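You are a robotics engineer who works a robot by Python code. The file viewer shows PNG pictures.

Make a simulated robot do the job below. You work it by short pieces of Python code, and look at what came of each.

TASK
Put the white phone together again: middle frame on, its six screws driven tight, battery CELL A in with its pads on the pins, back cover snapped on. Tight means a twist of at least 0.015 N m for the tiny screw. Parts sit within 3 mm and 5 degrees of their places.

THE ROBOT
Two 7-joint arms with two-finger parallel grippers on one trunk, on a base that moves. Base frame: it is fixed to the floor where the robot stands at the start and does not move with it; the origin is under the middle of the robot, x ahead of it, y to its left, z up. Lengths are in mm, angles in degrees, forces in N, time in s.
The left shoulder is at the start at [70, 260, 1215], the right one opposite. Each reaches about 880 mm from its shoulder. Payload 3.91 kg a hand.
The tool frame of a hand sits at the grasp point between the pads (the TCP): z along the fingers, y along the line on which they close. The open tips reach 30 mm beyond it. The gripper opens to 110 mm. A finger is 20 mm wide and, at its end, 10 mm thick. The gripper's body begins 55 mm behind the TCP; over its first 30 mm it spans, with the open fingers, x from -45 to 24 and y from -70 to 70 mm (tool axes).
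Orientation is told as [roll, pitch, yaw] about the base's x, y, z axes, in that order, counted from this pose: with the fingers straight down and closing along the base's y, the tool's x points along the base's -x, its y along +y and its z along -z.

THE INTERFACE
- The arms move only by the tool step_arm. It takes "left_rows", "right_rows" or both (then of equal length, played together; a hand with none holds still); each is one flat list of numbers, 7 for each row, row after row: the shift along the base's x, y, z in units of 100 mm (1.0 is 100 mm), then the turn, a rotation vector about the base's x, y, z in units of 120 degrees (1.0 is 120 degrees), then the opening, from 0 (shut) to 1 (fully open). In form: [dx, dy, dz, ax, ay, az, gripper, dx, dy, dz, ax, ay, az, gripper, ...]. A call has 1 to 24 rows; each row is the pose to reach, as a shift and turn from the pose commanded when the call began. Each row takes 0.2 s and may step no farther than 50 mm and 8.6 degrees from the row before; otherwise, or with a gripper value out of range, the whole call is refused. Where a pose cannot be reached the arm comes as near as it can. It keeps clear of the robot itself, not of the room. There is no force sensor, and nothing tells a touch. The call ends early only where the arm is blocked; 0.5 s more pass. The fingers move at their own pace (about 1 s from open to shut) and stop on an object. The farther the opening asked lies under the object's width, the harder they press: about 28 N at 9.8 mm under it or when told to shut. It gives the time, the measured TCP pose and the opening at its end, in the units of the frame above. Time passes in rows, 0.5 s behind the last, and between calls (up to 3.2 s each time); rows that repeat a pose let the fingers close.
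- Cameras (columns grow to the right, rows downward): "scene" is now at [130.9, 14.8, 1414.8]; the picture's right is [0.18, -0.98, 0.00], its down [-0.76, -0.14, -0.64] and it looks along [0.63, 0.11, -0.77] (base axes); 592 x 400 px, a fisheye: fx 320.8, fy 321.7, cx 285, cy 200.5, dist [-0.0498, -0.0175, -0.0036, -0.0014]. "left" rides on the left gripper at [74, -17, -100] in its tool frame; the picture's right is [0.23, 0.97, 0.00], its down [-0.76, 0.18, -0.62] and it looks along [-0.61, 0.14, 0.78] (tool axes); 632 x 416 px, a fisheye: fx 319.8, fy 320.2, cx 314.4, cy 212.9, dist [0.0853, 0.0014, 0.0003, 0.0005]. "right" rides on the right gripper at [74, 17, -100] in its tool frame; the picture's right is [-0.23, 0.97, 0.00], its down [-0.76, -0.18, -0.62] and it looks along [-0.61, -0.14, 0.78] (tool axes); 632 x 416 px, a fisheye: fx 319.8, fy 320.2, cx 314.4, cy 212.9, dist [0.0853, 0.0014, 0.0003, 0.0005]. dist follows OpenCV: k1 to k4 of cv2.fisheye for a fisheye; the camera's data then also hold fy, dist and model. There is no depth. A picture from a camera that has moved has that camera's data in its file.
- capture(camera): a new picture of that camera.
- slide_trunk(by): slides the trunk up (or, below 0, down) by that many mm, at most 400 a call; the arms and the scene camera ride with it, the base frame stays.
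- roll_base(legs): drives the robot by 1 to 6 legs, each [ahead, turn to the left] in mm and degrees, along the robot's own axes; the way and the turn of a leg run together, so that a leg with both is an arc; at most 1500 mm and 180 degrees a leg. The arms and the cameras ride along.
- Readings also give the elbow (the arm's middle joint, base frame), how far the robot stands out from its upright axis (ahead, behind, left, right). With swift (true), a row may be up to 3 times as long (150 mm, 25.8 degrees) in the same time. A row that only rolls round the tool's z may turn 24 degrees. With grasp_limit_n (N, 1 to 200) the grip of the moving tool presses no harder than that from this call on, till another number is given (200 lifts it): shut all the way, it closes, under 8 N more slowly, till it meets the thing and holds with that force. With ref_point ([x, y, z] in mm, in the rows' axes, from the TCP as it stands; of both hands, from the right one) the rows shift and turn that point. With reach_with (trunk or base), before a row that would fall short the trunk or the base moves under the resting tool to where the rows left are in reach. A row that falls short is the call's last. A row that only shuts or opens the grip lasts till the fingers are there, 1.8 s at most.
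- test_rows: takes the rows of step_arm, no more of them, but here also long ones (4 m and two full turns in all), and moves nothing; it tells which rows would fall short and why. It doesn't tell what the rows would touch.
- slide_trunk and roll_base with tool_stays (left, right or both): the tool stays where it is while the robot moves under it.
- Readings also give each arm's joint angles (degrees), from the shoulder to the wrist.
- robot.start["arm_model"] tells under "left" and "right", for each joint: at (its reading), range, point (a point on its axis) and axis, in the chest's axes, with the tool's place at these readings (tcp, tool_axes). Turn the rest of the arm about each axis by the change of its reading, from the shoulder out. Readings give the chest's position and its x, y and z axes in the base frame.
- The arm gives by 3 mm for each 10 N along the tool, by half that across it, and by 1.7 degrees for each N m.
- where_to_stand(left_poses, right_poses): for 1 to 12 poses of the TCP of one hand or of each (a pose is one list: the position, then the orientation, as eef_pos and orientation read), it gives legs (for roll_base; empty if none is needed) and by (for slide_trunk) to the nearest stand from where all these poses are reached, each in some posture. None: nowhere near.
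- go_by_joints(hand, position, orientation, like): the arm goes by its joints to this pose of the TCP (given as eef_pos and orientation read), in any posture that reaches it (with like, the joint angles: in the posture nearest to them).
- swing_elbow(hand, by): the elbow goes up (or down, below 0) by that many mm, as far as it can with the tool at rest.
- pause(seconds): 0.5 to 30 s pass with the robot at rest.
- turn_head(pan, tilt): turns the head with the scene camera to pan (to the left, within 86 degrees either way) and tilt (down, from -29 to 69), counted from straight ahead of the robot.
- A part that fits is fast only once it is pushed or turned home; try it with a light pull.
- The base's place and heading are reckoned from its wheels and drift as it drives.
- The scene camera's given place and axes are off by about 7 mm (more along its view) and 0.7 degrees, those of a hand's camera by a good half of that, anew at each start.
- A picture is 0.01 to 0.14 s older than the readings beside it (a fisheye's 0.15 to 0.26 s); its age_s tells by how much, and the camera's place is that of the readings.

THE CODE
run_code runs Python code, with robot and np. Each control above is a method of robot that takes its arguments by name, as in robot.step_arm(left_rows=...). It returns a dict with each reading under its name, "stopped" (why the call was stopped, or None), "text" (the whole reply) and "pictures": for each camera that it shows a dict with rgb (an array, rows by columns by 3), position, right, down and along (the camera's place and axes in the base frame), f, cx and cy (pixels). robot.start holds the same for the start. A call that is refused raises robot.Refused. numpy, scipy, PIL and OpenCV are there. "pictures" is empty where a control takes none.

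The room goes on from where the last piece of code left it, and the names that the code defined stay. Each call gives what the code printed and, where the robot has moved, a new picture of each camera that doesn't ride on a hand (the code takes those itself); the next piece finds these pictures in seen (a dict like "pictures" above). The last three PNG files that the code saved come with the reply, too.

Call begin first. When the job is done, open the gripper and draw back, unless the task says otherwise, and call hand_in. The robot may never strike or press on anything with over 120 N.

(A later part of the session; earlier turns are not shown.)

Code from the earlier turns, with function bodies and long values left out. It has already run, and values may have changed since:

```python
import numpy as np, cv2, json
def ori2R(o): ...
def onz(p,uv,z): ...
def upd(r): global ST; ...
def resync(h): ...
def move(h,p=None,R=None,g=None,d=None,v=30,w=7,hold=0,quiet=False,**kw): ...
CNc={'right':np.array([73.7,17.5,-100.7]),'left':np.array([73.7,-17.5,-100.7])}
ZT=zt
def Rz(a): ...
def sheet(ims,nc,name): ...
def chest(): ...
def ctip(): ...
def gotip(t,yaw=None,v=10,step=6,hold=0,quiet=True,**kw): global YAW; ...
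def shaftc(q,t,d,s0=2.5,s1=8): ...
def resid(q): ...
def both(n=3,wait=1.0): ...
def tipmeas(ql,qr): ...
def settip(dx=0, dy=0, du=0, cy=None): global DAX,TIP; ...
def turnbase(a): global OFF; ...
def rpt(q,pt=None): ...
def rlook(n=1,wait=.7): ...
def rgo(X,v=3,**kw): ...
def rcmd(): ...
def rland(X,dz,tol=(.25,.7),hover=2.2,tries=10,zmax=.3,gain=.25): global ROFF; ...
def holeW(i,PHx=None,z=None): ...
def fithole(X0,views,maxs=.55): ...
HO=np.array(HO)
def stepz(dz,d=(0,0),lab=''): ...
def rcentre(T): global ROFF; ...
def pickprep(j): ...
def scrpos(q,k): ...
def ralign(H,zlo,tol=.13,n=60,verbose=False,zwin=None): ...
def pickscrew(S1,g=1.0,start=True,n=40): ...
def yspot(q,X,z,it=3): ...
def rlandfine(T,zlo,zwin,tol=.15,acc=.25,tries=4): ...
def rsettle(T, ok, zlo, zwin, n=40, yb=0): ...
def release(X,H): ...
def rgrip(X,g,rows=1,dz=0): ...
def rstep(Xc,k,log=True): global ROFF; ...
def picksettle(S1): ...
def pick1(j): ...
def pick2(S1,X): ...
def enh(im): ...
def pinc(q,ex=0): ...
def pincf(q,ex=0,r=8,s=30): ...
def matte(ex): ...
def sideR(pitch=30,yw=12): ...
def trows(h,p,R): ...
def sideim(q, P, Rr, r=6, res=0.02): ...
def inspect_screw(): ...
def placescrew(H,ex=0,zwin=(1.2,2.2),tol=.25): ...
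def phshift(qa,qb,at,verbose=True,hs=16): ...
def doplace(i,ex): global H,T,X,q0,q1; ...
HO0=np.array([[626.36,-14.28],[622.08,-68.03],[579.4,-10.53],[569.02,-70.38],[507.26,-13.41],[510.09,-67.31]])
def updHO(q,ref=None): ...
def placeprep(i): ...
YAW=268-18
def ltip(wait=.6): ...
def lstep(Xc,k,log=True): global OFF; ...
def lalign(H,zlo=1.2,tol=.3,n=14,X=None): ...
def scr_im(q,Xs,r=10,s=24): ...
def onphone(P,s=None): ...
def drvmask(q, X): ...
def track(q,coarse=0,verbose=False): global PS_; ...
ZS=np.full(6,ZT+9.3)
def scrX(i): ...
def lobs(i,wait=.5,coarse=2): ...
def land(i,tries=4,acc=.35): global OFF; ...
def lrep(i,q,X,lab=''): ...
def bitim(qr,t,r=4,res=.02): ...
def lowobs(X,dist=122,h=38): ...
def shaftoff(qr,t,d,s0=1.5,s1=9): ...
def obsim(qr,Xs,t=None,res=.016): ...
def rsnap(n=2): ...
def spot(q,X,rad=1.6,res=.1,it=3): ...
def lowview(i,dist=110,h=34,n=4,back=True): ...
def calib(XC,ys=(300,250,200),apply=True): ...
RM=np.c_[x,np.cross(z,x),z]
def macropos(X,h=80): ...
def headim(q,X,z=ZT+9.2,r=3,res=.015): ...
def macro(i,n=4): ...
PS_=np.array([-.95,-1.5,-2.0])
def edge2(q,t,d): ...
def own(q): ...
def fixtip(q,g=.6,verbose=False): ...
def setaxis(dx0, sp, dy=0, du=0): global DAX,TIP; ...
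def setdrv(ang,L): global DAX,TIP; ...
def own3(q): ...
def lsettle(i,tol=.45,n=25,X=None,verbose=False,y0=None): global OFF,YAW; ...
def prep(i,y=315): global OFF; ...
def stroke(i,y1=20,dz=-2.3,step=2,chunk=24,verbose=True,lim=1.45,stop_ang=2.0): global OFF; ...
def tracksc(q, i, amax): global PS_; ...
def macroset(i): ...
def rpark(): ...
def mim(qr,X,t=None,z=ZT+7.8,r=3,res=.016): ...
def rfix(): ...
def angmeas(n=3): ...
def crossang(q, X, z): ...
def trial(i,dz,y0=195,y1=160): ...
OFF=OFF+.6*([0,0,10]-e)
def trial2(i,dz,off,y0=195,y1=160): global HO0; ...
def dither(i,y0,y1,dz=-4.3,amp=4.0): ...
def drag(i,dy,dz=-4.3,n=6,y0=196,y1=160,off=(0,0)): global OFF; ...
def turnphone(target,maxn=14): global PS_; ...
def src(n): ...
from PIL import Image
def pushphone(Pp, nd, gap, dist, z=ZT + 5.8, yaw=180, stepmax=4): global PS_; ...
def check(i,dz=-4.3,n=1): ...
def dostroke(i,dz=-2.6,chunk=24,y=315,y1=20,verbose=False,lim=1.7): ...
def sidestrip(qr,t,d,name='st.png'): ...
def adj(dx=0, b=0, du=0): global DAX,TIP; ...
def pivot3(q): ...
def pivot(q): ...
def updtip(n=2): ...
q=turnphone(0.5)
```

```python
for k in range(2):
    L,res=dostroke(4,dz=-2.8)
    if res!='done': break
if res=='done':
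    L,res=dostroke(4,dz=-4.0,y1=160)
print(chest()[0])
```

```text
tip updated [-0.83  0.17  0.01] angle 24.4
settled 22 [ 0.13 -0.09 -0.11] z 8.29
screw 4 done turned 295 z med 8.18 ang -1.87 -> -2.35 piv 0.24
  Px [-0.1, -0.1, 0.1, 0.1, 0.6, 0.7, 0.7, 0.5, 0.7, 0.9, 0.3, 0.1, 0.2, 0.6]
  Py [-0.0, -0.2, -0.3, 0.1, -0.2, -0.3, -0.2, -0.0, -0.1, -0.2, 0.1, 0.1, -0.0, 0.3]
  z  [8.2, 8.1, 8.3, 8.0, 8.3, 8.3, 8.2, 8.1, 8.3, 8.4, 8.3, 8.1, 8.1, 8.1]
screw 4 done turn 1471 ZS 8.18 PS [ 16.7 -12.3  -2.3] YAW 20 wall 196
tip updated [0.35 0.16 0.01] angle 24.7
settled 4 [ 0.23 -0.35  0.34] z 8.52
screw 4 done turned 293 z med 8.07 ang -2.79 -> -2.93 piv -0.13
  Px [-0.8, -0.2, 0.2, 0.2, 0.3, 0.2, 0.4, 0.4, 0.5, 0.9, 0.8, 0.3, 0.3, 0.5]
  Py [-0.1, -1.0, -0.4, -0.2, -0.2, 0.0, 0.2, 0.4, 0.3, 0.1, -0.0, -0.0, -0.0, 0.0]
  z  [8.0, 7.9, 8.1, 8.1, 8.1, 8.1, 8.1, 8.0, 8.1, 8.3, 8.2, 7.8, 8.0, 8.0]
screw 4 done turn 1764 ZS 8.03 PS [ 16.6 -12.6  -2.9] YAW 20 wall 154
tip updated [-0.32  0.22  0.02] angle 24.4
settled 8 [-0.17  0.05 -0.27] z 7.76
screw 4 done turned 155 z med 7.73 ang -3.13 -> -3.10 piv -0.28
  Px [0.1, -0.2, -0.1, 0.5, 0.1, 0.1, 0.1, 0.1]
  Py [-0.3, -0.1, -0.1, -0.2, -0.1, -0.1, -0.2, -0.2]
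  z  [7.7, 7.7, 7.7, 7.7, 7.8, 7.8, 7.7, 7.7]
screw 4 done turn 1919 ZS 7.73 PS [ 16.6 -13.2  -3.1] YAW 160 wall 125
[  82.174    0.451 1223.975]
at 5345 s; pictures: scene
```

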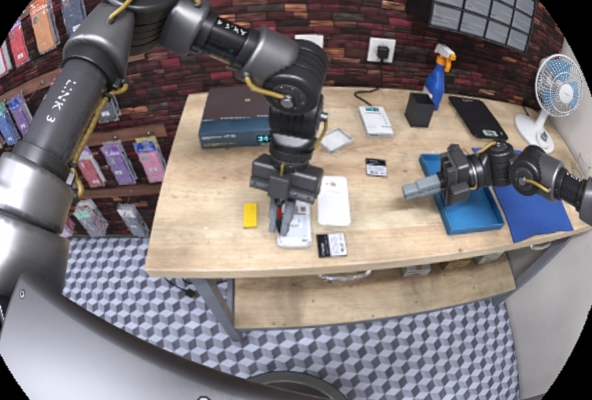

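```python
check(4,dz=-4.8,n=1)
```

```text
localize failed 1
cross [87.    1.04 -0.36] rel 90.0
tip updated [-0.23  0.01 -0.  ] angle 24.2
settled 1 [0.08 0.02 0.08] z 7.81
loc right n 9 inl 8 med 0.18 tcp [465.68  27.65 940.82] ori [ -68.01   -0.16 -179.99] vs read [-0.38 -0.59 -0.32]
dz -4.8 twist 35 P [[0.07, -0.32], [0.29, -0.13], [0.26, 0.07]] cross [88.   -0.24 -0.36] rel 91.3114896552676
at 5362 s; pictures: scene, m.png
```

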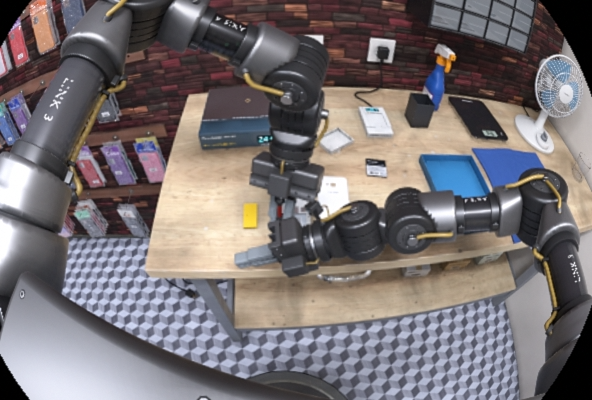

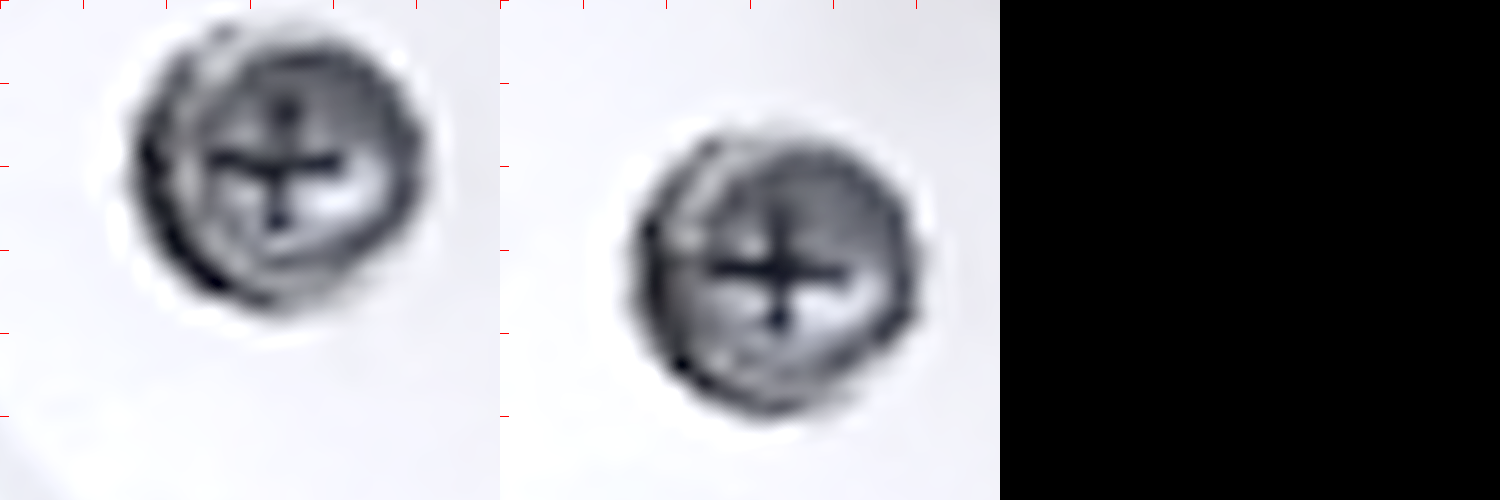

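```python
def trialv(i,dz,y0=195,y1=160):
    prep(i,y=y0);T=scrX(i);ya=YAW;Ps=[]
    for y in (YAW,(ya+y1)//2,y1):
        gotip(T+[0,0,dz]+OFF,y,step=2);q,X,e=lobs(i);dx,a,o=pivot(q);Ps.append(np.r_[(ori2R([0,0,y]).T@e)[:2]+[dx,-1.7*o[0]],X[2]-ZT])
        if y==(ya+y1)//2: qm=rlook(2)
    gotip(T+[0,0,9]+OFF);qf=rlook(4);c=crossang(qf,scrX(i),ZS[i]);print('dz',dz,'twist',ya-y1,'P',np.round(Ps,2).tolist(),'cross',c,'rel %.1f'%((c[0]-PS_[2])%90))
    return [headim(qm,scrX(i),z=ZS[i],r=3,res=.015),headim(qf,scrX(i),z=ZS[i],r=3,res=.015)]
ims=trialv(4,-4.0)+trialv(4,-5.0);sheet(ims,4,'m.png')
```

```text
tip updated [ 0.24 -0.07 -0.01] angle 24.4
track: lost
settled 2 [-0.32  0.26  0.09] z 7.82
localize failed 0
localize failed 2
dz -4.0 twist 35 P [[-0.28, -0.69, 7.67], [-0.3, 0.06, 7.65], [0.11, 0.28, 7.65]] cross [86.   -0.08  0.52] rel 89.4
tip updated [ 0.23 -0.08 -0.01] angle 24.6
settled 1 [-0.29 -0.06  0.13] z 7.85
localize failed 0
localize failed 0
dz -5.0 twist 35 P [[-0.53, -0.51, 7.65], [-0.5, 0.24, 7.65], [-0.2, 0.3, 7.61]] cross [87.    0.24 -0.16] rel 0.6
at 5390 s; pictures: scene, m.png
```

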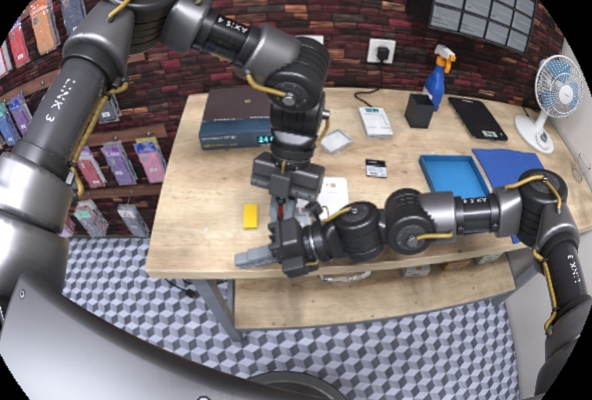

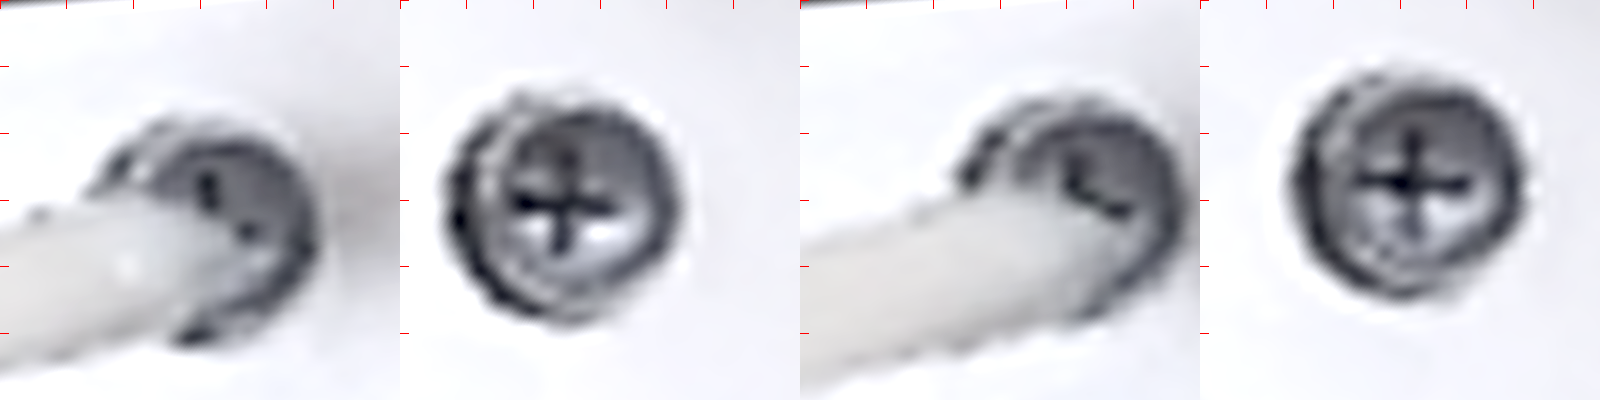

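```python
rpark();gotip(ctip()+[0,0,6]);gotip(scrX(5)+[0,0,14]+OFF,250,v=20,step=4)
r=upd(robot.slide_trunk(by=30,tool_stays='both'));print(r['stopped'],chest()[0]);resync('left');resync('right')
ZS[5]=ZT+9.2
L,res=dostroke(5,dz=-2.5,chunk=18,verbose=True)
if res=='done': L,res=dostroke(5,dz=-2.7)
```

```text
None [  82.444   -0.657 1256.675]
tip updated [-0.3   0.1   0.01] angle 24.3
settled 3 [0.02 0.04 0.05] z 9.25
 315 hand [-0.    0.04] P [-0.04 -0.04] z 9.20 ang -3.37 piv -0.04 3 104
 297 hand [-0.13  0.06] P [-0.16 -0.18] z 9.10 ang -3.52 piv -0.03 6 74
 279 hand [-0.36  0.27] P [-0.29 -0.13] z 8.76 ang -3.42 piv 0.06 6 55
 261 hand [ 0.6  -0.25] P [ 0.42 -0.33] z 9.48 ang -3.37 piv -0.18 6 44
 243 hand [0.31 0.05] P [ 0.16 -0.17] z 8.97 ang -3.48 piv -0.14 6 30
 225 hand [ 0.38 -0.05] P [ 0.23 -0.17] z 9.05 ang -3.63 piv -0.15 3 38
 207 hand [ 0.92 -0.14] P [ 0.46 -0.05] z 9.20 ang -3.59 piv -0.46 3 86
 189 hand [ 1.02 -0.14] P [ 0.52 -0.12] z 9.19 ang -3.82 piv -0.49 3 145
 171 hand [ 1.12 -0.07] P [ 0.61 -0.1 ] z 9.13 ang -4.05 piv -0.51 2 209
 153 hand [ 1.14 -0.22] P [ 0.64 -0.2 ] z 9.11 ang -4.53 piv -0.49 2 166
 135 hand [ 1.   -0.17] P [ 0.59 -0.05] z 9.14 ang -3.85 piv -0.41 3 114
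 117 hand [ 1.09 -0.21] P [0.6  0.01] z 9.32 ang -3.60 piv -0.49 4 70
  99 hand [ 1.31 -0.2 ] P [0.57 0.18] z 9.31 ang -3.62 piv -0.75 4 61
  81 hand [ 1.56 -0.35] P [1.   0.12] z 9.25 ang -3.80 piv -0.56 5 50
  63 hand [ 1.05 -0.32] P [0.66 0.01] z 9.20 ang -4.11 piv -0.39 6 34
  45 hand [ 0.93 -0.62] P [ 0.51 -0.1 ] z 9.10 ang -4.05 piv -0.41 4 56
  27 hand [ 0.9 -0.7] P [ 0.5  -0.22] z 9.04 ang -4.22 piv -0.40 3 91
  20 hand [ 0.63 -0.77] P [ 0.13 -0.3 ] z 9.00 ang -4.60 piv -0.50 2 104
screw 5 done turned 295 z med 9.13 ang -3.42 -> -4.60 piv -0.50
  Px [-0.0, -0.2, -0.3, 0.4, 0.2, 0.2, 0.5, 0.5, 0.6, 0.6, 0.6, 0.6, 0.6, 1.0, 0.7, 0.5, 0.5, 0.1]
  Py [-0.0, -0.2, -0.1, -0.3, -0.2, -0.2, -0.1, -0.1, -0.1, -0.2, -0.0, 0.0, 0.2, 0.1, 0.0, -0.1, -0.2, -0.3]
  z  [9.2, 9.1, 8.8, 9.5, 9.0, 9.1, 9.2, 9.2, 9.1, 9.1, 9.1, 9.3, 9.3, 9.2, 9.2, 9.1, 9.0, 9.0]
screw 5 done turn 295 ZS 9.17 PS [ 17.3 -14.3  -4.6] YAW 20 wall 134
tip updated [-0.41  0.13  0.01] angle 23.9
settled 4 [-0.44  0.2   0.15] z 9.32
screw 5 done turned 295 z med 8.91 ang -4.46 -> -5.20 piv 0.04
  Px [0.2, -0.0, 0.0, 0.5, 0.8, 1.0, 1.0, 1.0, 1.2, 1.1, 1.2, 0.8, 0.7, 0.5]
  Py [0.1, -0.4, -0.3, 0.0, -0.1, 0.3, -0.1, -0.7, -0.3, -0.1, -0.5, -0.7, -0.6, -0.7]
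  z  [8.9, 8.8, 8.9, 8.9, 8.8, 9.0, 8.9, 8.9, 9.1, 9.4, 9.3, 9.0, 8.9, 8.8]
screw 5 done turn 590 ZS 8.95 PS [ 17.7 -14.2  -5.2] YAW 20 wall 134
at 5520 s; pictures: scene
```

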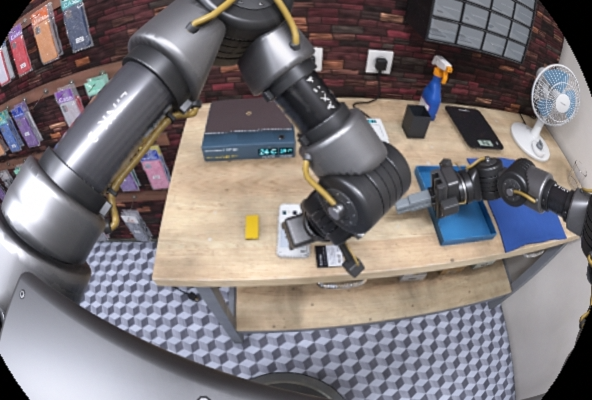

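```python
for k in range(3):
    L,res=dostroke(5,dz=-2.7)
    if res!='done': break
print(chest()[0])
```

```text
tip updated [0.13 0.08 0.  ] angle 24.1
settled 4 [-0.3   0.4  -0.22] z 8.74
track [ 17.63 -14.03  -4.63] n 6 res 0.53
screw 5 done turned 295 z med 8.70 ang -4.72 -> -5.63 piv -0.00
  Px [0.5, 0.2, 0.2, 0.7, 1.0, 1.1, 1.1, 1.1, 1.3, 1.0, 0.5, 0.2, 0.3, -0.0]
  Py [0.1, -0.3, -0.3, 0.5, 0.2, 0.2, -0.1, -0.3, -0.0, 0.0, -0.6, -0.2, -0.4, -0.5]
  z  [8.7, 8.6, 8.7, 8.7, 8.7, 8.8, 8.7, 8.7, 8.9, 9.0, 8.7, 8.8, 8.7, 8.7]
screw 5 done turn 885 ZS 8.74 PS [ 17.7 -14.5  -5.6] YAW 20 wall 138
tip updated [0.1  0.12 0.01] angle 24.2
settled 13 [ 0.2  -0.32 -0.18] z 8.55
screw 5 done turned 296 z med 8.43 ang -5.20 -> -5.91 piv -1.46
  Px [-0.4, -0.3, -0.5, -0.3, -0.1, -0.2, -0.1, -0.5, -0.1, -0.0, 0.1, 0.0, -0.0, -0.1]
  Py [-0.1, -0.5, -0.1, -0.3, -0.4, -0.1, -0.2, -0.1, -0.2, -0.0, -0.1, -0.3, -0.5, -0.6]
  z  [8.5, 8.4, 8.0, 8.3, 8.5, 8.5, 8.4, 8.3, 8.5, 8.6, 8.6, 8.4, 8.3, 8.4]
screw 5 done turn 1181 ZS 8.43 PS [ 18.4 -13.8  -5.9] YAW 20 wall 168
tip updated [-1.71  0.33  0.03] angle 22.4
settled 10 [-0.44  0.18 -0.21] z 8.22
screw 5 done turned 297 z med 8.13 ang -5.78 -> -6.82 piv 0.42
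  Px [0.3, 0.3, 0.4, 0.5, 0.8, 1.2, 1.1, 1.5, 1.4, 1.6, 1.3, 1.5, 1.3, 0.9]
  Py [0.1, -0.1, 0.1, 0.3, 0.2, 0.1, -0.1, -0.4, -0.3, -0.1, -0.1, -0.3, -0.7, -0.8]
  z  [8.1, 8.0, 8.1, 8.1, 8.0, 8.2, 8.2, 8.1, 8.2, 8.5, 8.3, 8.2, 8.1, 8.0]
screw 5 done turn 1478 ZS 8.17 PS [ 19.1 -13.7  -6.8] YAW 20 wall 159
[  83.529   -0.925 1241.875]
at 5736 s; pictures: scene
```

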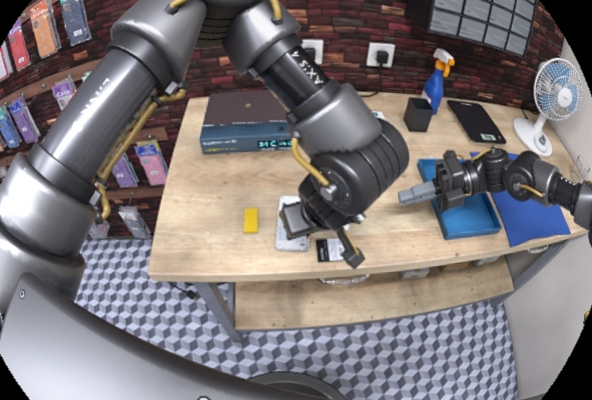

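```python
L,res=dostroke(5,dz=-2.8)
if res=='done':
    L,res=dostroke(5,dz=-4.0,y1=150)
    check(5,dz=-4.8,n=1)
```

```text
tip updated [0.42 0.08 0.  ] angle 22.9
track [ 19.2  -12.96  -6.18] n 3 res 0.53
settled 2 [-0.28 -0.14 -0.24] z 7.93
screw 5 done turned 295 z med 7.79 ang -6.35 -> -7.25 piv -0.50
  Px [0.1, 0.1, 0.3, 0.4, -0.1, 0.2, 0.5, 0.7, 0.5, 0.7, 0.4, 0.7, 0.5, 0.3]
  Py [-0.1, -0.4, -0.1, 0.1, 0.7, 0.6, 0.7, 0.7, 0.8, 0.9, 0.7, 0.5, 0.4, 0.3]
  z  [7.8, 7.8, 7.7, 7.7, 7.6, 7.9, 7.9, 7.8, 8.0, 8.1, 7.7, 7.8, 7.7, 7.7]
screw 5 done turn 1773 ZS 7.82 PS [ 20.1 -13.6  -7.2] YAW 20 wall 130
tip updated [-0.46  0.11  0.01] angle 22.4
settled 4 [-0.29 -0.45  0.58] z 8.40
screw 5 done turned 165 z med 7.50 ang -6.63 -> -7.32 piv -0.56
  Px [-0.1, -0.3, -0.2, -0.2, 0.5, 0.4, 0.6, 0.2]
  Py [0.0, -0.2, -0.0, 0.2, -0.2, -0.4, -0.7, -0.7]
  z  [7.5, 7.4, 7.5, 7.4, 7.4, 7.6, 7.6, 7.5]
screw 5 done turn 1938 ZS 7.50 PS [ 20.1 -13.4  -7.3] YAW 150 wall 97
localize failed 4
cross [59.   -0.76  0.28] rel 66.2
tip updated [-0.42 -0.03 -0.01] angle 22.0
settled 2 [ 0.04 -0.11  0.19] z 7.69
localize failed 5
dz -4.8 twist 35 P [[-0.02, 0.15], [0.35, 0.26], [0.92, 0.28]] cross [59.   -0.24  0.88] rel 66.41196519180036
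at 5866 s; pictures: scene, m.png
```

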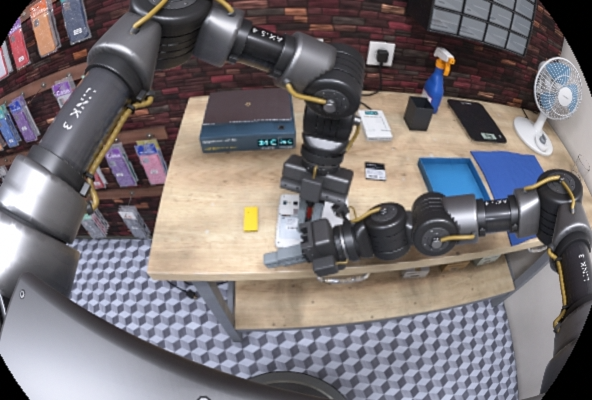

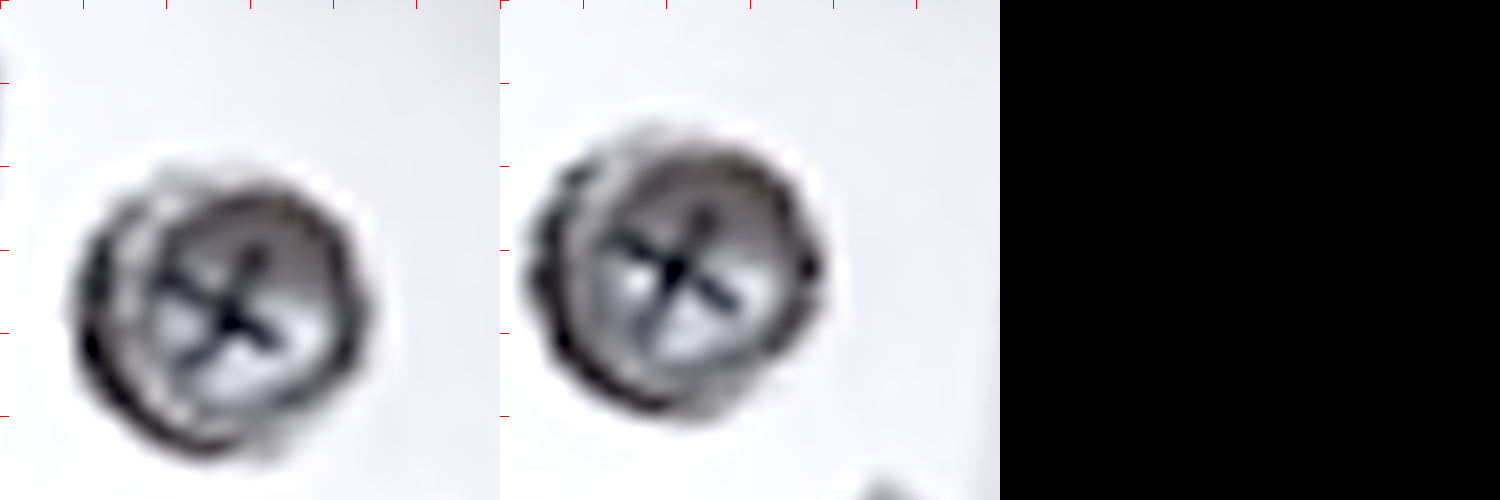

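```python
qf=trial(5,-4.8)
import linecache
ks=list(linecache.cache.keys());ks=[k for k in ks if not k.endswith('.py') or 'piece' in k or 'code' in k];print(len(ks),ks[:5],ks[-5:])
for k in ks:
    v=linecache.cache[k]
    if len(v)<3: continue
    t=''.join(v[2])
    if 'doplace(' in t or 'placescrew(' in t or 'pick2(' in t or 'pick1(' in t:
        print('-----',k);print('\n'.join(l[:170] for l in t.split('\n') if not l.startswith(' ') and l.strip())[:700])
```

```text
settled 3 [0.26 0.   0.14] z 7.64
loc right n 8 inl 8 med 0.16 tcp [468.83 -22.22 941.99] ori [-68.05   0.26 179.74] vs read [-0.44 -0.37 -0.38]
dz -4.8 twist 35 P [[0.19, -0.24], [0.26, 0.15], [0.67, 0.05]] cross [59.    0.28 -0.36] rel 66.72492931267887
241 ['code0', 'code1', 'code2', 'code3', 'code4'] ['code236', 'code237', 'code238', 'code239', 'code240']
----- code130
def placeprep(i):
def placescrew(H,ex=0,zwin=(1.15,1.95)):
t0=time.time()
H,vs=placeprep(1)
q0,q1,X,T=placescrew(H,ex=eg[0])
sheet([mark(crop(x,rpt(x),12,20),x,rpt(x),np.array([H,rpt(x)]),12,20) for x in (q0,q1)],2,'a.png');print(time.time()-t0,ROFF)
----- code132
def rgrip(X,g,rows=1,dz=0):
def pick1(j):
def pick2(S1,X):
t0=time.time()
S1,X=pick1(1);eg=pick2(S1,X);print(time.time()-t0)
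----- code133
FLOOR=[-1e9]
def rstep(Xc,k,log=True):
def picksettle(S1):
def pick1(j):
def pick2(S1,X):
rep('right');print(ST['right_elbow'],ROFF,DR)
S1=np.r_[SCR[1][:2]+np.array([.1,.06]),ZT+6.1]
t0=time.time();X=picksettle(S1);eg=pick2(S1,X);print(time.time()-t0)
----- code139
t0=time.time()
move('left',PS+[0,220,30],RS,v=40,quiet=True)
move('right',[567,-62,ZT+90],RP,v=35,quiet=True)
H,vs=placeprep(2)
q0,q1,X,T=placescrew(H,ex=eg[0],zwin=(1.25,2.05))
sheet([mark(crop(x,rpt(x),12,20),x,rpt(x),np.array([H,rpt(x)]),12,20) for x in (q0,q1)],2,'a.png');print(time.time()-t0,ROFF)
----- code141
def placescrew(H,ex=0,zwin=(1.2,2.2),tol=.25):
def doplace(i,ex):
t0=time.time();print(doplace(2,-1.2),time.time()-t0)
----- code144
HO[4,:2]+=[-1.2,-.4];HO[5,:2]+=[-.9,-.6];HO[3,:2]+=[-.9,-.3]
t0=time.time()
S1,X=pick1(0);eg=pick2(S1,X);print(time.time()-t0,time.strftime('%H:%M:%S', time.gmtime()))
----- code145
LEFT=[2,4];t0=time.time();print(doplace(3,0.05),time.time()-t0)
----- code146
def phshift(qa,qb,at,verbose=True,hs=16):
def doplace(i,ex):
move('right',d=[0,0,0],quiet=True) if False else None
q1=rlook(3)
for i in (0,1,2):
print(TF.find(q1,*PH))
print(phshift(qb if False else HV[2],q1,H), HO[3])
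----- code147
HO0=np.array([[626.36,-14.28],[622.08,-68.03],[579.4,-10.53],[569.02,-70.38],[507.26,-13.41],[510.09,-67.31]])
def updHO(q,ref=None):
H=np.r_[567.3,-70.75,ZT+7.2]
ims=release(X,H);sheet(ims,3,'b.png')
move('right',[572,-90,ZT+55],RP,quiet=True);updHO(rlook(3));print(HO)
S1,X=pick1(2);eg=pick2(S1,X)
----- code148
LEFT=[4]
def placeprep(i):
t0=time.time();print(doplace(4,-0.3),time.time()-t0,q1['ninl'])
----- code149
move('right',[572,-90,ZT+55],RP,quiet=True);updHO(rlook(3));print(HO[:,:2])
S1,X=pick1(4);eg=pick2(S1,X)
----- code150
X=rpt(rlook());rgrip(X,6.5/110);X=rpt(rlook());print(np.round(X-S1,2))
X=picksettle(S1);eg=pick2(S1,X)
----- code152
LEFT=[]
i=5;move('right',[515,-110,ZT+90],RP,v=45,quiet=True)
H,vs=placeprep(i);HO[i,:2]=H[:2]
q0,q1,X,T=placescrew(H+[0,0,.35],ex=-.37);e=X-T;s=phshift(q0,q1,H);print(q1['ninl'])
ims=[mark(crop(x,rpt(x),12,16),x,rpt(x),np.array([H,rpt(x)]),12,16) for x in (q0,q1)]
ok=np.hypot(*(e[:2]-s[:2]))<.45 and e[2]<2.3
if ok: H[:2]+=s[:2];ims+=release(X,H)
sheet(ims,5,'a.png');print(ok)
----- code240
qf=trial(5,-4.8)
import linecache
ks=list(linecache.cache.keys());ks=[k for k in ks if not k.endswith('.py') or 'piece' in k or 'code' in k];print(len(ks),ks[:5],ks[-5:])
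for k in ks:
at 5881 s; pictures: scene
```

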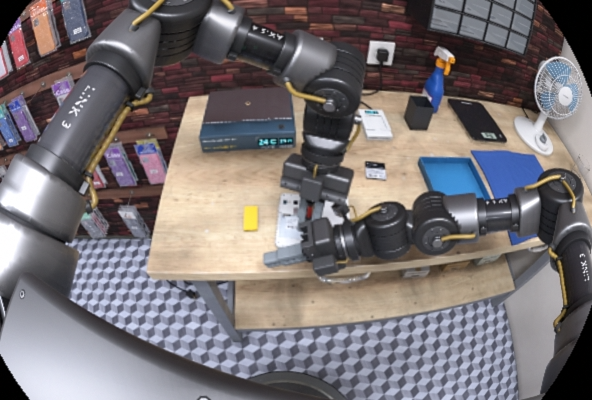

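```python
gotip(ctip()+[0,0,5]);ZS[4]=ZS[5]
gotip(scrX(4)+[0,0,12]+OFF,175,v=15,step=4)
pm=np.r_[HO[4,0]+13,HO[4,1]-45,ZT+80]-RM@CNc['right'];move('right',pm,RM,v=15,quiet=True)
q,X,e=lobs(4,coarse=3);qf=rlook(4);c=crossang(qf,scrX(4),ZS[4]);print('cross',c,'rel %.1f'%((c[0]-PS_[2])%90))
ims=trialv(4,-4.0,y0=160,y1=195);sheet(ims,4,'m.png')
```

```text
localize failed 7
cross [82.   -0.52  0.24] rel 89.4
settled 8 [-0.07 -0.01 -0.07] z 7.43
track: lost
localize failed 0
track: lost
loc right n 12 inl 10 med 0.18 tcp [473.35  32.09 941.76] ori [-68.02   0.2  179.62] vs read [-0.13  0.92 -0.63]
dz -4.0 twist -35 P [[-0.14, -0.24, 7.39], [-0.28, -0.12, 7.41], [-0.53, -0.16, 7.4]] cross [28.   -0.48 -0.08] rel 35.7
at 5905 s; pictures: scene, m.png
```

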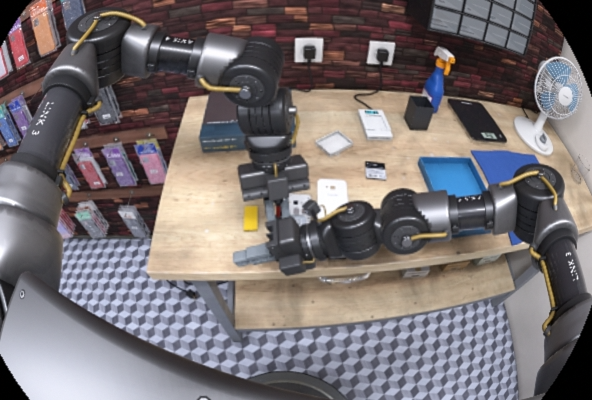

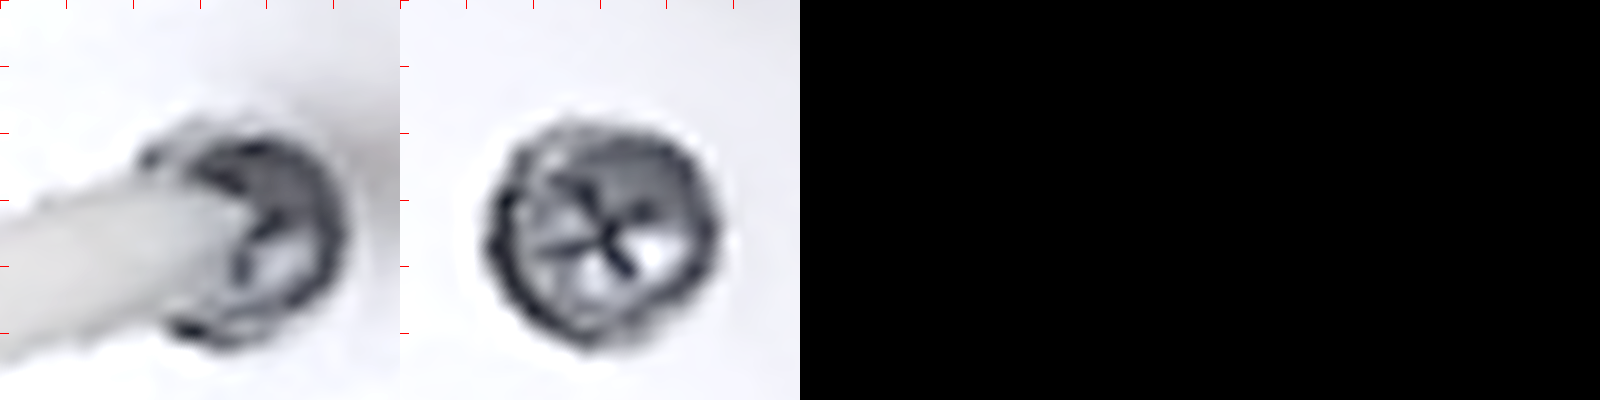

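```python
ims=[]
for dz in (-4.0,-4.8,-5.0): ims+=trialv(4,dz)
sheet(ims,4,'m.png')
```

```text
track: lost
tip updated [ 0.39 -0.07 -0.01] angle 22.4
track: lost
settled 14 [-0.36 -0.17  0.04] z 7.53
localize failed 0
loc right n 9 inl 6 med 0.13 tcp [473.29  32.47 941.75] ori [-67.94   0.21 179.64] vs read [-0.7   0.84 -0.35]
dz -4.0 twist 36 P [[-0.49, -0.18, 7.45], [-0.4, -0.15, 7.4], [-0.62, -0.18, 7.32]] cross [82.   -0.32  0.52] rel 90.0
settled 4 [0.08 0.23 0.09] z 7.59
localize failed 0
loc right n 10 inl 9 med 0.16 tcp [473.44  32.16 941.69] ori [-68.     0.14 179.65] vs read [-0.76  1.11 -0.35]
dz -4.8 twist 35 P [[0.07, -0.41, 7.4], [0.27, 0.65, 7.34], [0.58, 0.78, 7.34]] cross [82.   -0.16  0.32] rel 89.8
settled 3 [ 0.01  0.44 -0.06] z 7.44
localize failed 0
localize failed 2
dz -5.0 twist 33 P [[-0.22, -0.73, 7.28], [0.13, -0.29, 7.26], [-0.04, -0.2, 7.26]] cross [83.    0.2   0.36] rel 1.5
at 5964 s; pictures: scene, m.png
```

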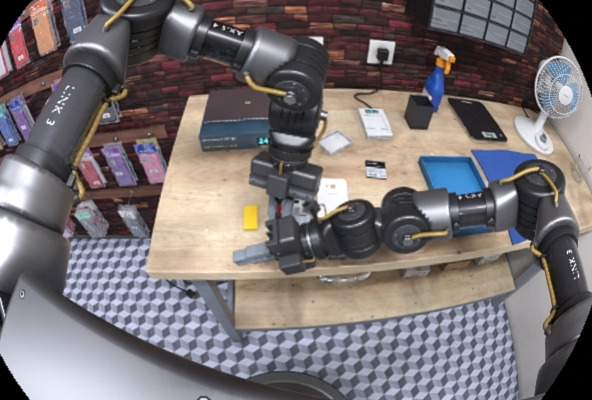

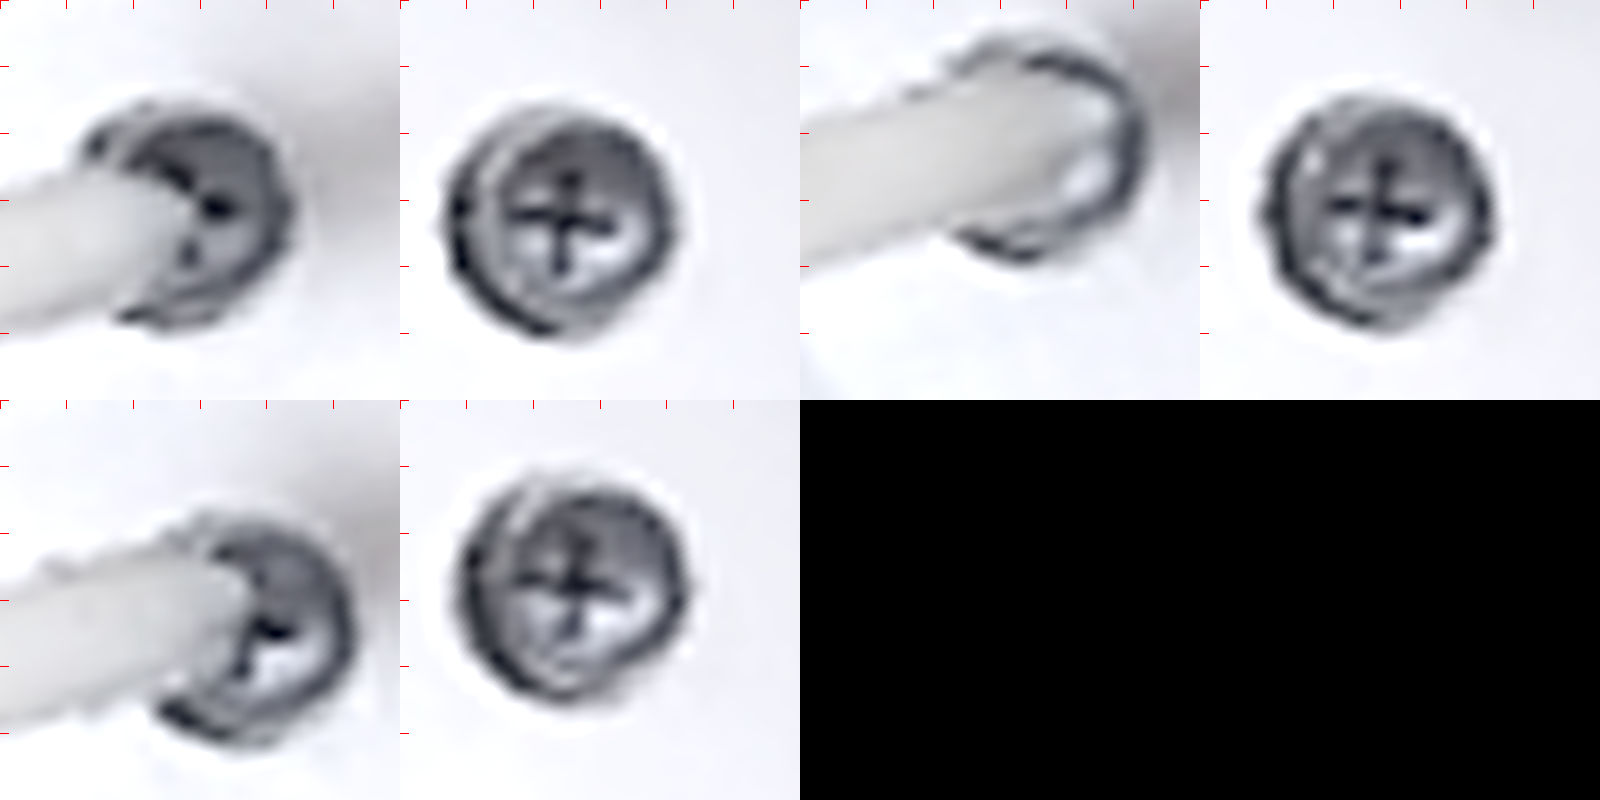

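```python
rpark();gotip(ctip()+[0,0,6]);ZS[0]=ZT+7.35
gotip(scrX(0)+[0,0,12]+OFF,190,v=20,step=4);q,X=ltip();track(q,3,True)
check(0,dz=-4.8,n=2)
```

```text
track [ 20.22 -14.69  -7.47] n 3 res 0.06
cross [58.   -0.2   0.16] rel 65.5
settled 2 [-0.41 -0.09  0.01] z 7.36
track [ 20.36 -14.27  -7.94] n 4 res 0.63
dz -4.8 twist 35 P [[-0.64, -0.31], [-0.14, 0.03], [0.1, -0.29]] cross [58.   -0.44  0.16] rel 65.94099768079221
tip updated [-0.24 -0.12 -0.02] angle 22.1
settled 4 [-0.33 -0.03 -0.02] z 7.33
dz -4.8 twist 36 P [[-0.4, -0.26], [-0.01, -0.21], [0.21, 0.07]] cross [58.    0.04  0.28] rel 66.23353519218354
at 6003 s; pictures: scene, m.png
```

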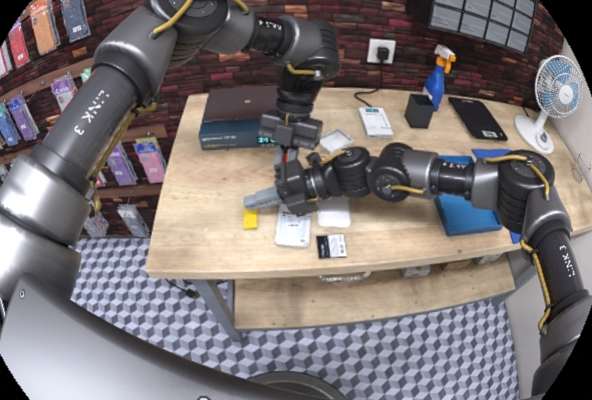

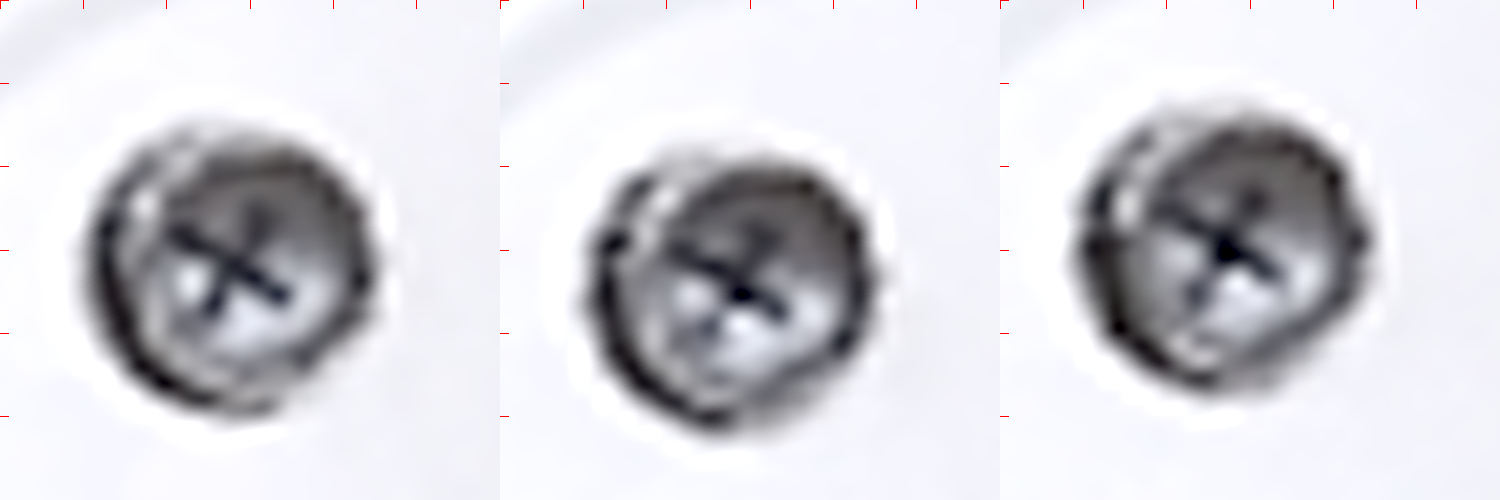

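```python
rpark();gotip(ctip()+[0,0,8])
s0=dict(robot.start['pictures']['scene'])
for k in('position','right','down','along'): s0[k]=Rz(24.1).T@np.array(s0[k],float)
s0['cam']='scene'
for nm,px,z in [('phone corners',[(440,372),(497,361),(517,457),(455,468)],4),('holder',[(389,384),(413,381),(416,424),(391,428)],5),('batt',[(529,419),(581,409),(591,448),(537,458)],3),('cover',[(518,316),(574,311),(591,396),(529,402)],3),('driver',[(481,230),(566,213)],6)]:
    print(nm,np.round([onz(s0,np.array(p)/2-.25,ZT+z).ravel()[:2] for p in px],0).tolist())
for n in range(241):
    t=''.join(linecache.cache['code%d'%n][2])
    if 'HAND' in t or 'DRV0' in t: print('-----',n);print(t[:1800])
```

```text
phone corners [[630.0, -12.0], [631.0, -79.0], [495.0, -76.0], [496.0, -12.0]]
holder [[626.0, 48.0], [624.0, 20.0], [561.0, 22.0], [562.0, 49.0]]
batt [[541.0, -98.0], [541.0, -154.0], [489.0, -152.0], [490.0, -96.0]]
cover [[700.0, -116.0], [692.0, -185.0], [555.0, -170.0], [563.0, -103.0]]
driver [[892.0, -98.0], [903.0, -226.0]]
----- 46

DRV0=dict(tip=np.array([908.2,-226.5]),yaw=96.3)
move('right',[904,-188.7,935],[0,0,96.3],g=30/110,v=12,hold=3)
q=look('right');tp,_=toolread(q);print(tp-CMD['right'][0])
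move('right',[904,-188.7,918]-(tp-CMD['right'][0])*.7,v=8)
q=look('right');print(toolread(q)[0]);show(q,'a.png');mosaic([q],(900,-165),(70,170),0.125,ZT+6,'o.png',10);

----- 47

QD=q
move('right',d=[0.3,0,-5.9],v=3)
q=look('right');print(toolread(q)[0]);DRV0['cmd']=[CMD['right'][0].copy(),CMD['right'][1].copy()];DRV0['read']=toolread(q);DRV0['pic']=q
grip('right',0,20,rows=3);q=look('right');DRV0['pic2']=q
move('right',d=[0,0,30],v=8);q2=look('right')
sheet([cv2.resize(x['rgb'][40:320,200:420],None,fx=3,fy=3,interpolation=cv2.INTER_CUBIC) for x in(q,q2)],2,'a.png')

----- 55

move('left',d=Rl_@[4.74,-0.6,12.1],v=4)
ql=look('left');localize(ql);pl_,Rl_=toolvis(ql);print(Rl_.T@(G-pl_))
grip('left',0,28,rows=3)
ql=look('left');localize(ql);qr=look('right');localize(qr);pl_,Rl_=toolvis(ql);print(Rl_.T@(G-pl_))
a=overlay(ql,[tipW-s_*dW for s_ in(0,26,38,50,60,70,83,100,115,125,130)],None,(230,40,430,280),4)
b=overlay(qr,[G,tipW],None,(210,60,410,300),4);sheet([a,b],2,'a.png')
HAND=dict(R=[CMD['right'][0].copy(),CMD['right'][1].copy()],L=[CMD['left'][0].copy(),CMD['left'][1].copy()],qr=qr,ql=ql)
at 6008 s; pictures: scene
```

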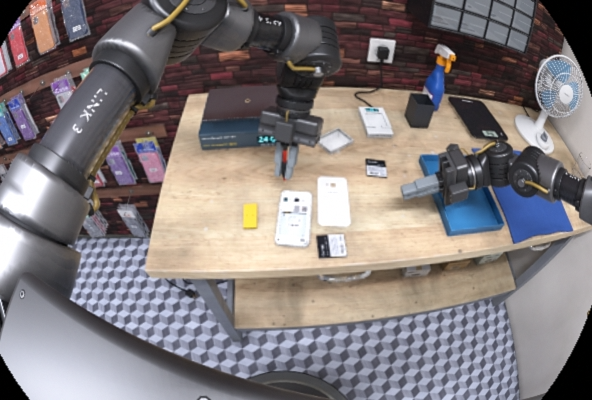

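```python
adj(du=-.35);updtip(2)
q=pushphone([570.5,-17.5],[0,1],4.5,15,stepmax=3)
q=pushphone([524,-20],[-1,0],4.5,17,stepmax=2.5)
Image.fromarray(q['rgb']).resize((1264,832),Image.BICUBIC).save('l.png')
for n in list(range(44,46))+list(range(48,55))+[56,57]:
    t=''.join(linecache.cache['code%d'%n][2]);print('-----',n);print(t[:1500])
```

```text
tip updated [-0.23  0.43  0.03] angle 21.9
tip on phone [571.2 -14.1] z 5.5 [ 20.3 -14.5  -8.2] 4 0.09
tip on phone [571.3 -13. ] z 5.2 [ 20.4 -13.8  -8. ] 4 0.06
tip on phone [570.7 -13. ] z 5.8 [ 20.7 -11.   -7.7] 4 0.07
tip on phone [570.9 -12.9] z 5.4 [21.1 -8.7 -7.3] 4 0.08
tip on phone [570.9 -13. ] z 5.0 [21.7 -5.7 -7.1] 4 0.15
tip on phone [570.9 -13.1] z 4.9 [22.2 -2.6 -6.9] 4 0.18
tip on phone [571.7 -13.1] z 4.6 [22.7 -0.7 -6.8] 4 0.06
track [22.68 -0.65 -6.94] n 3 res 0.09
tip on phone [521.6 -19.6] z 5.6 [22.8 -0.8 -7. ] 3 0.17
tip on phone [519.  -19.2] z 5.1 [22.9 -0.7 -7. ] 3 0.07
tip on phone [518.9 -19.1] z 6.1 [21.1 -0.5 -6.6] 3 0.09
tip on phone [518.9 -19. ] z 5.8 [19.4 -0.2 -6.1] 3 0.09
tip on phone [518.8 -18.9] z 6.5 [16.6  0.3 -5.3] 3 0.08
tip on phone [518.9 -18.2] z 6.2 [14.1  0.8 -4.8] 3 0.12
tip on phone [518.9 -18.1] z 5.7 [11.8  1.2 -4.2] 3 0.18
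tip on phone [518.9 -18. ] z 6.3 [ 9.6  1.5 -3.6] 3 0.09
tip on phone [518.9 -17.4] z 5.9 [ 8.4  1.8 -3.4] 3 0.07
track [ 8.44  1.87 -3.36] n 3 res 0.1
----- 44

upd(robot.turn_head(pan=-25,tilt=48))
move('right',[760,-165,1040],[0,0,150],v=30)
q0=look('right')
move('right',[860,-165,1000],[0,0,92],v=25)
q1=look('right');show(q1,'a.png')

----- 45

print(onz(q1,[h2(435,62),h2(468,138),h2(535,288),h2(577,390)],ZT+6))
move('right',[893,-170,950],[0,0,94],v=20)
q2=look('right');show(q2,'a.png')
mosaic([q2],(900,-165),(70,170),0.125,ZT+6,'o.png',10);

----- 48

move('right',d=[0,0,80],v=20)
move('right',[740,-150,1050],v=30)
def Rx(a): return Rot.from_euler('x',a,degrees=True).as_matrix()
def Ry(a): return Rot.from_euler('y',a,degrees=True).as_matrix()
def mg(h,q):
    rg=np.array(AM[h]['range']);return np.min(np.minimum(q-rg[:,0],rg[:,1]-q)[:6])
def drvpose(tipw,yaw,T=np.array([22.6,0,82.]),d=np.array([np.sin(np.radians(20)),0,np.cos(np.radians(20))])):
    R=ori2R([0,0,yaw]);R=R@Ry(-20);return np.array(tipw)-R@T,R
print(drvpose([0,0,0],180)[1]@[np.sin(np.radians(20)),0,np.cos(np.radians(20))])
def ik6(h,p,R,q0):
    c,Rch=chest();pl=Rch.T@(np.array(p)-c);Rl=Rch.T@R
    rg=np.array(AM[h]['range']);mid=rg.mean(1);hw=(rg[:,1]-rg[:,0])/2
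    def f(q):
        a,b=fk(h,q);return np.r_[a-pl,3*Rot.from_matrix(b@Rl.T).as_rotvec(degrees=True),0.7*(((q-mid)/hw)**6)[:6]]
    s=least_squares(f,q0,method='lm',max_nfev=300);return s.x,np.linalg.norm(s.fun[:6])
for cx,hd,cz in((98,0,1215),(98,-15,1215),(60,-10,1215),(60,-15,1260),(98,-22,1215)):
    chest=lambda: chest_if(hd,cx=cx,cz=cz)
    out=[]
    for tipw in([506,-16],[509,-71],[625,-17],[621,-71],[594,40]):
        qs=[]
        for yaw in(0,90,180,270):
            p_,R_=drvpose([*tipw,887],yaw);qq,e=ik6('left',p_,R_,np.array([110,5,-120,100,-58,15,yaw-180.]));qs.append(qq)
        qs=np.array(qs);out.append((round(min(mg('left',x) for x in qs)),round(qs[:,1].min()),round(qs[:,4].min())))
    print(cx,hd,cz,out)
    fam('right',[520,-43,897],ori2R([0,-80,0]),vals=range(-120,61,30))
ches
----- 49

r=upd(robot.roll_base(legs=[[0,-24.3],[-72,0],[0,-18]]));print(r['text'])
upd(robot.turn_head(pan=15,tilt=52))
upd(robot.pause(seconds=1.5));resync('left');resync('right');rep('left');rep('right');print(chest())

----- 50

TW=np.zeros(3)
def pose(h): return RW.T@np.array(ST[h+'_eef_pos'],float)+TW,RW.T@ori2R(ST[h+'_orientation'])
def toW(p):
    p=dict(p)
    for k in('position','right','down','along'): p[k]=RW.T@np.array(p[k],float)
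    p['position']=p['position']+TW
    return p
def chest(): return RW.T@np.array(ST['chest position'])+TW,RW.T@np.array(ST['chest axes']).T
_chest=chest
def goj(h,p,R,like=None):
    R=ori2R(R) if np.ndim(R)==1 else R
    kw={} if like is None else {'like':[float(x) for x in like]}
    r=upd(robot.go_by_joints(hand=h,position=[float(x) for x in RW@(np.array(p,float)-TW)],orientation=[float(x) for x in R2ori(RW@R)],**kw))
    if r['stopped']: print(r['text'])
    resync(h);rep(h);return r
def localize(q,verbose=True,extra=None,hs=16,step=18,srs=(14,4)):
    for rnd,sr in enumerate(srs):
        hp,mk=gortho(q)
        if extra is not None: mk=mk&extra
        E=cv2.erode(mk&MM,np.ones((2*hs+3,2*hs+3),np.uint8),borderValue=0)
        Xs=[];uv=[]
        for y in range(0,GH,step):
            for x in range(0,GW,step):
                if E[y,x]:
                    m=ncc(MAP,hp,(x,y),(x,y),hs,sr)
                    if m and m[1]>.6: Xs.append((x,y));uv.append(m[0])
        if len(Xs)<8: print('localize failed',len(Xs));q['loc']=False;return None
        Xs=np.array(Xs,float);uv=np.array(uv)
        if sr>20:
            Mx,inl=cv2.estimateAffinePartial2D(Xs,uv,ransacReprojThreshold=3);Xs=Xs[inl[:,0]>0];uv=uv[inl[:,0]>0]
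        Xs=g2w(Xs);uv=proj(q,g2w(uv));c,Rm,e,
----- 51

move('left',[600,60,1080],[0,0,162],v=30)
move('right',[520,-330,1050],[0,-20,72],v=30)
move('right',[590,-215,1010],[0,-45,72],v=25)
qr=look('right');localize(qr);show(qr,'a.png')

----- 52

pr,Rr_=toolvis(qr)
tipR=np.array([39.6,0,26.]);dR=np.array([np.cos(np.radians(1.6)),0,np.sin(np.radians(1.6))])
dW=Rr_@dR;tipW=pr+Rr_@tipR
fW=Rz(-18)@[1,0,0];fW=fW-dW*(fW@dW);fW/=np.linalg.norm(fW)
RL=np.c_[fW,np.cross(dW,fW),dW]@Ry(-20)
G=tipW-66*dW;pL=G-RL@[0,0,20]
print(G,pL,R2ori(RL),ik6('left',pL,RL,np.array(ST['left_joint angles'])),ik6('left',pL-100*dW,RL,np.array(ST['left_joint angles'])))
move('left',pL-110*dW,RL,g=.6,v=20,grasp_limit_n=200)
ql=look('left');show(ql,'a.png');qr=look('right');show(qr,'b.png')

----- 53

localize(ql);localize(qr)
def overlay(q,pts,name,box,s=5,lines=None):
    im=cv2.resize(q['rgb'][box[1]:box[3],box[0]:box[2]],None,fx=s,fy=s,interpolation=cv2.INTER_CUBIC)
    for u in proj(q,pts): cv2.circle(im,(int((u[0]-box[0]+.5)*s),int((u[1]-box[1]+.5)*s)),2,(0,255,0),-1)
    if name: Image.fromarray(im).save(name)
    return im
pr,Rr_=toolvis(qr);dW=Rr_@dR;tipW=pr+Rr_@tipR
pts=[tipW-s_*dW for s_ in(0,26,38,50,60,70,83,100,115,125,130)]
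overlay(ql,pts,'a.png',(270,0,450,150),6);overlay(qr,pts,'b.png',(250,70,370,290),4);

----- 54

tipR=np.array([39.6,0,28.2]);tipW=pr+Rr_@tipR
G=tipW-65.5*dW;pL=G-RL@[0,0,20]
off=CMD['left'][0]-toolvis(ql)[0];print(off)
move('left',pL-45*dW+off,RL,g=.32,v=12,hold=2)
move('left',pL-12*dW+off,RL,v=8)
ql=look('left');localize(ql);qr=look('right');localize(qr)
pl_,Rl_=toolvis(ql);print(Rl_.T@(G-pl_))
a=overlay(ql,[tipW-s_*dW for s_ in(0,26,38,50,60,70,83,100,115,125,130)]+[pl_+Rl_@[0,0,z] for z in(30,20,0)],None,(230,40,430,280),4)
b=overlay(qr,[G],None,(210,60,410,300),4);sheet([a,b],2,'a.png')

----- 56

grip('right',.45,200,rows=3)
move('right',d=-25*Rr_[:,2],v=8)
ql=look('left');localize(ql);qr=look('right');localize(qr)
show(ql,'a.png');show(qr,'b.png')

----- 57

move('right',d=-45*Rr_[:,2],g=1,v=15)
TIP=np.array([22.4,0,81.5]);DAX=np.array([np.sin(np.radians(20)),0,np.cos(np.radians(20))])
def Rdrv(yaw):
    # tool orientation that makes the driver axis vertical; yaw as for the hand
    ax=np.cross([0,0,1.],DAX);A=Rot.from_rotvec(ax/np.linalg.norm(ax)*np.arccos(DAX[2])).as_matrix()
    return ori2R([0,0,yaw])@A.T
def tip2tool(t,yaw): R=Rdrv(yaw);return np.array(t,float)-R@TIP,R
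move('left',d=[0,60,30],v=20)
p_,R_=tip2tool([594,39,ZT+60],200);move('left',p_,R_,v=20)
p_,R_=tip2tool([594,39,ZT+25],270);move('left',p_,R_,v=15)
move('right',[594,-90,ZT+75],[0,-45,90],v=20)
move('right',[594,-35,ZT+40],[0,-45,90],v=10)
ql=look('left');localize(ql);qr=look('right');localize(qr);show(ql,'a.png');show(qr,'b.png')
at 6038 s; pictures: scene, l.png
```

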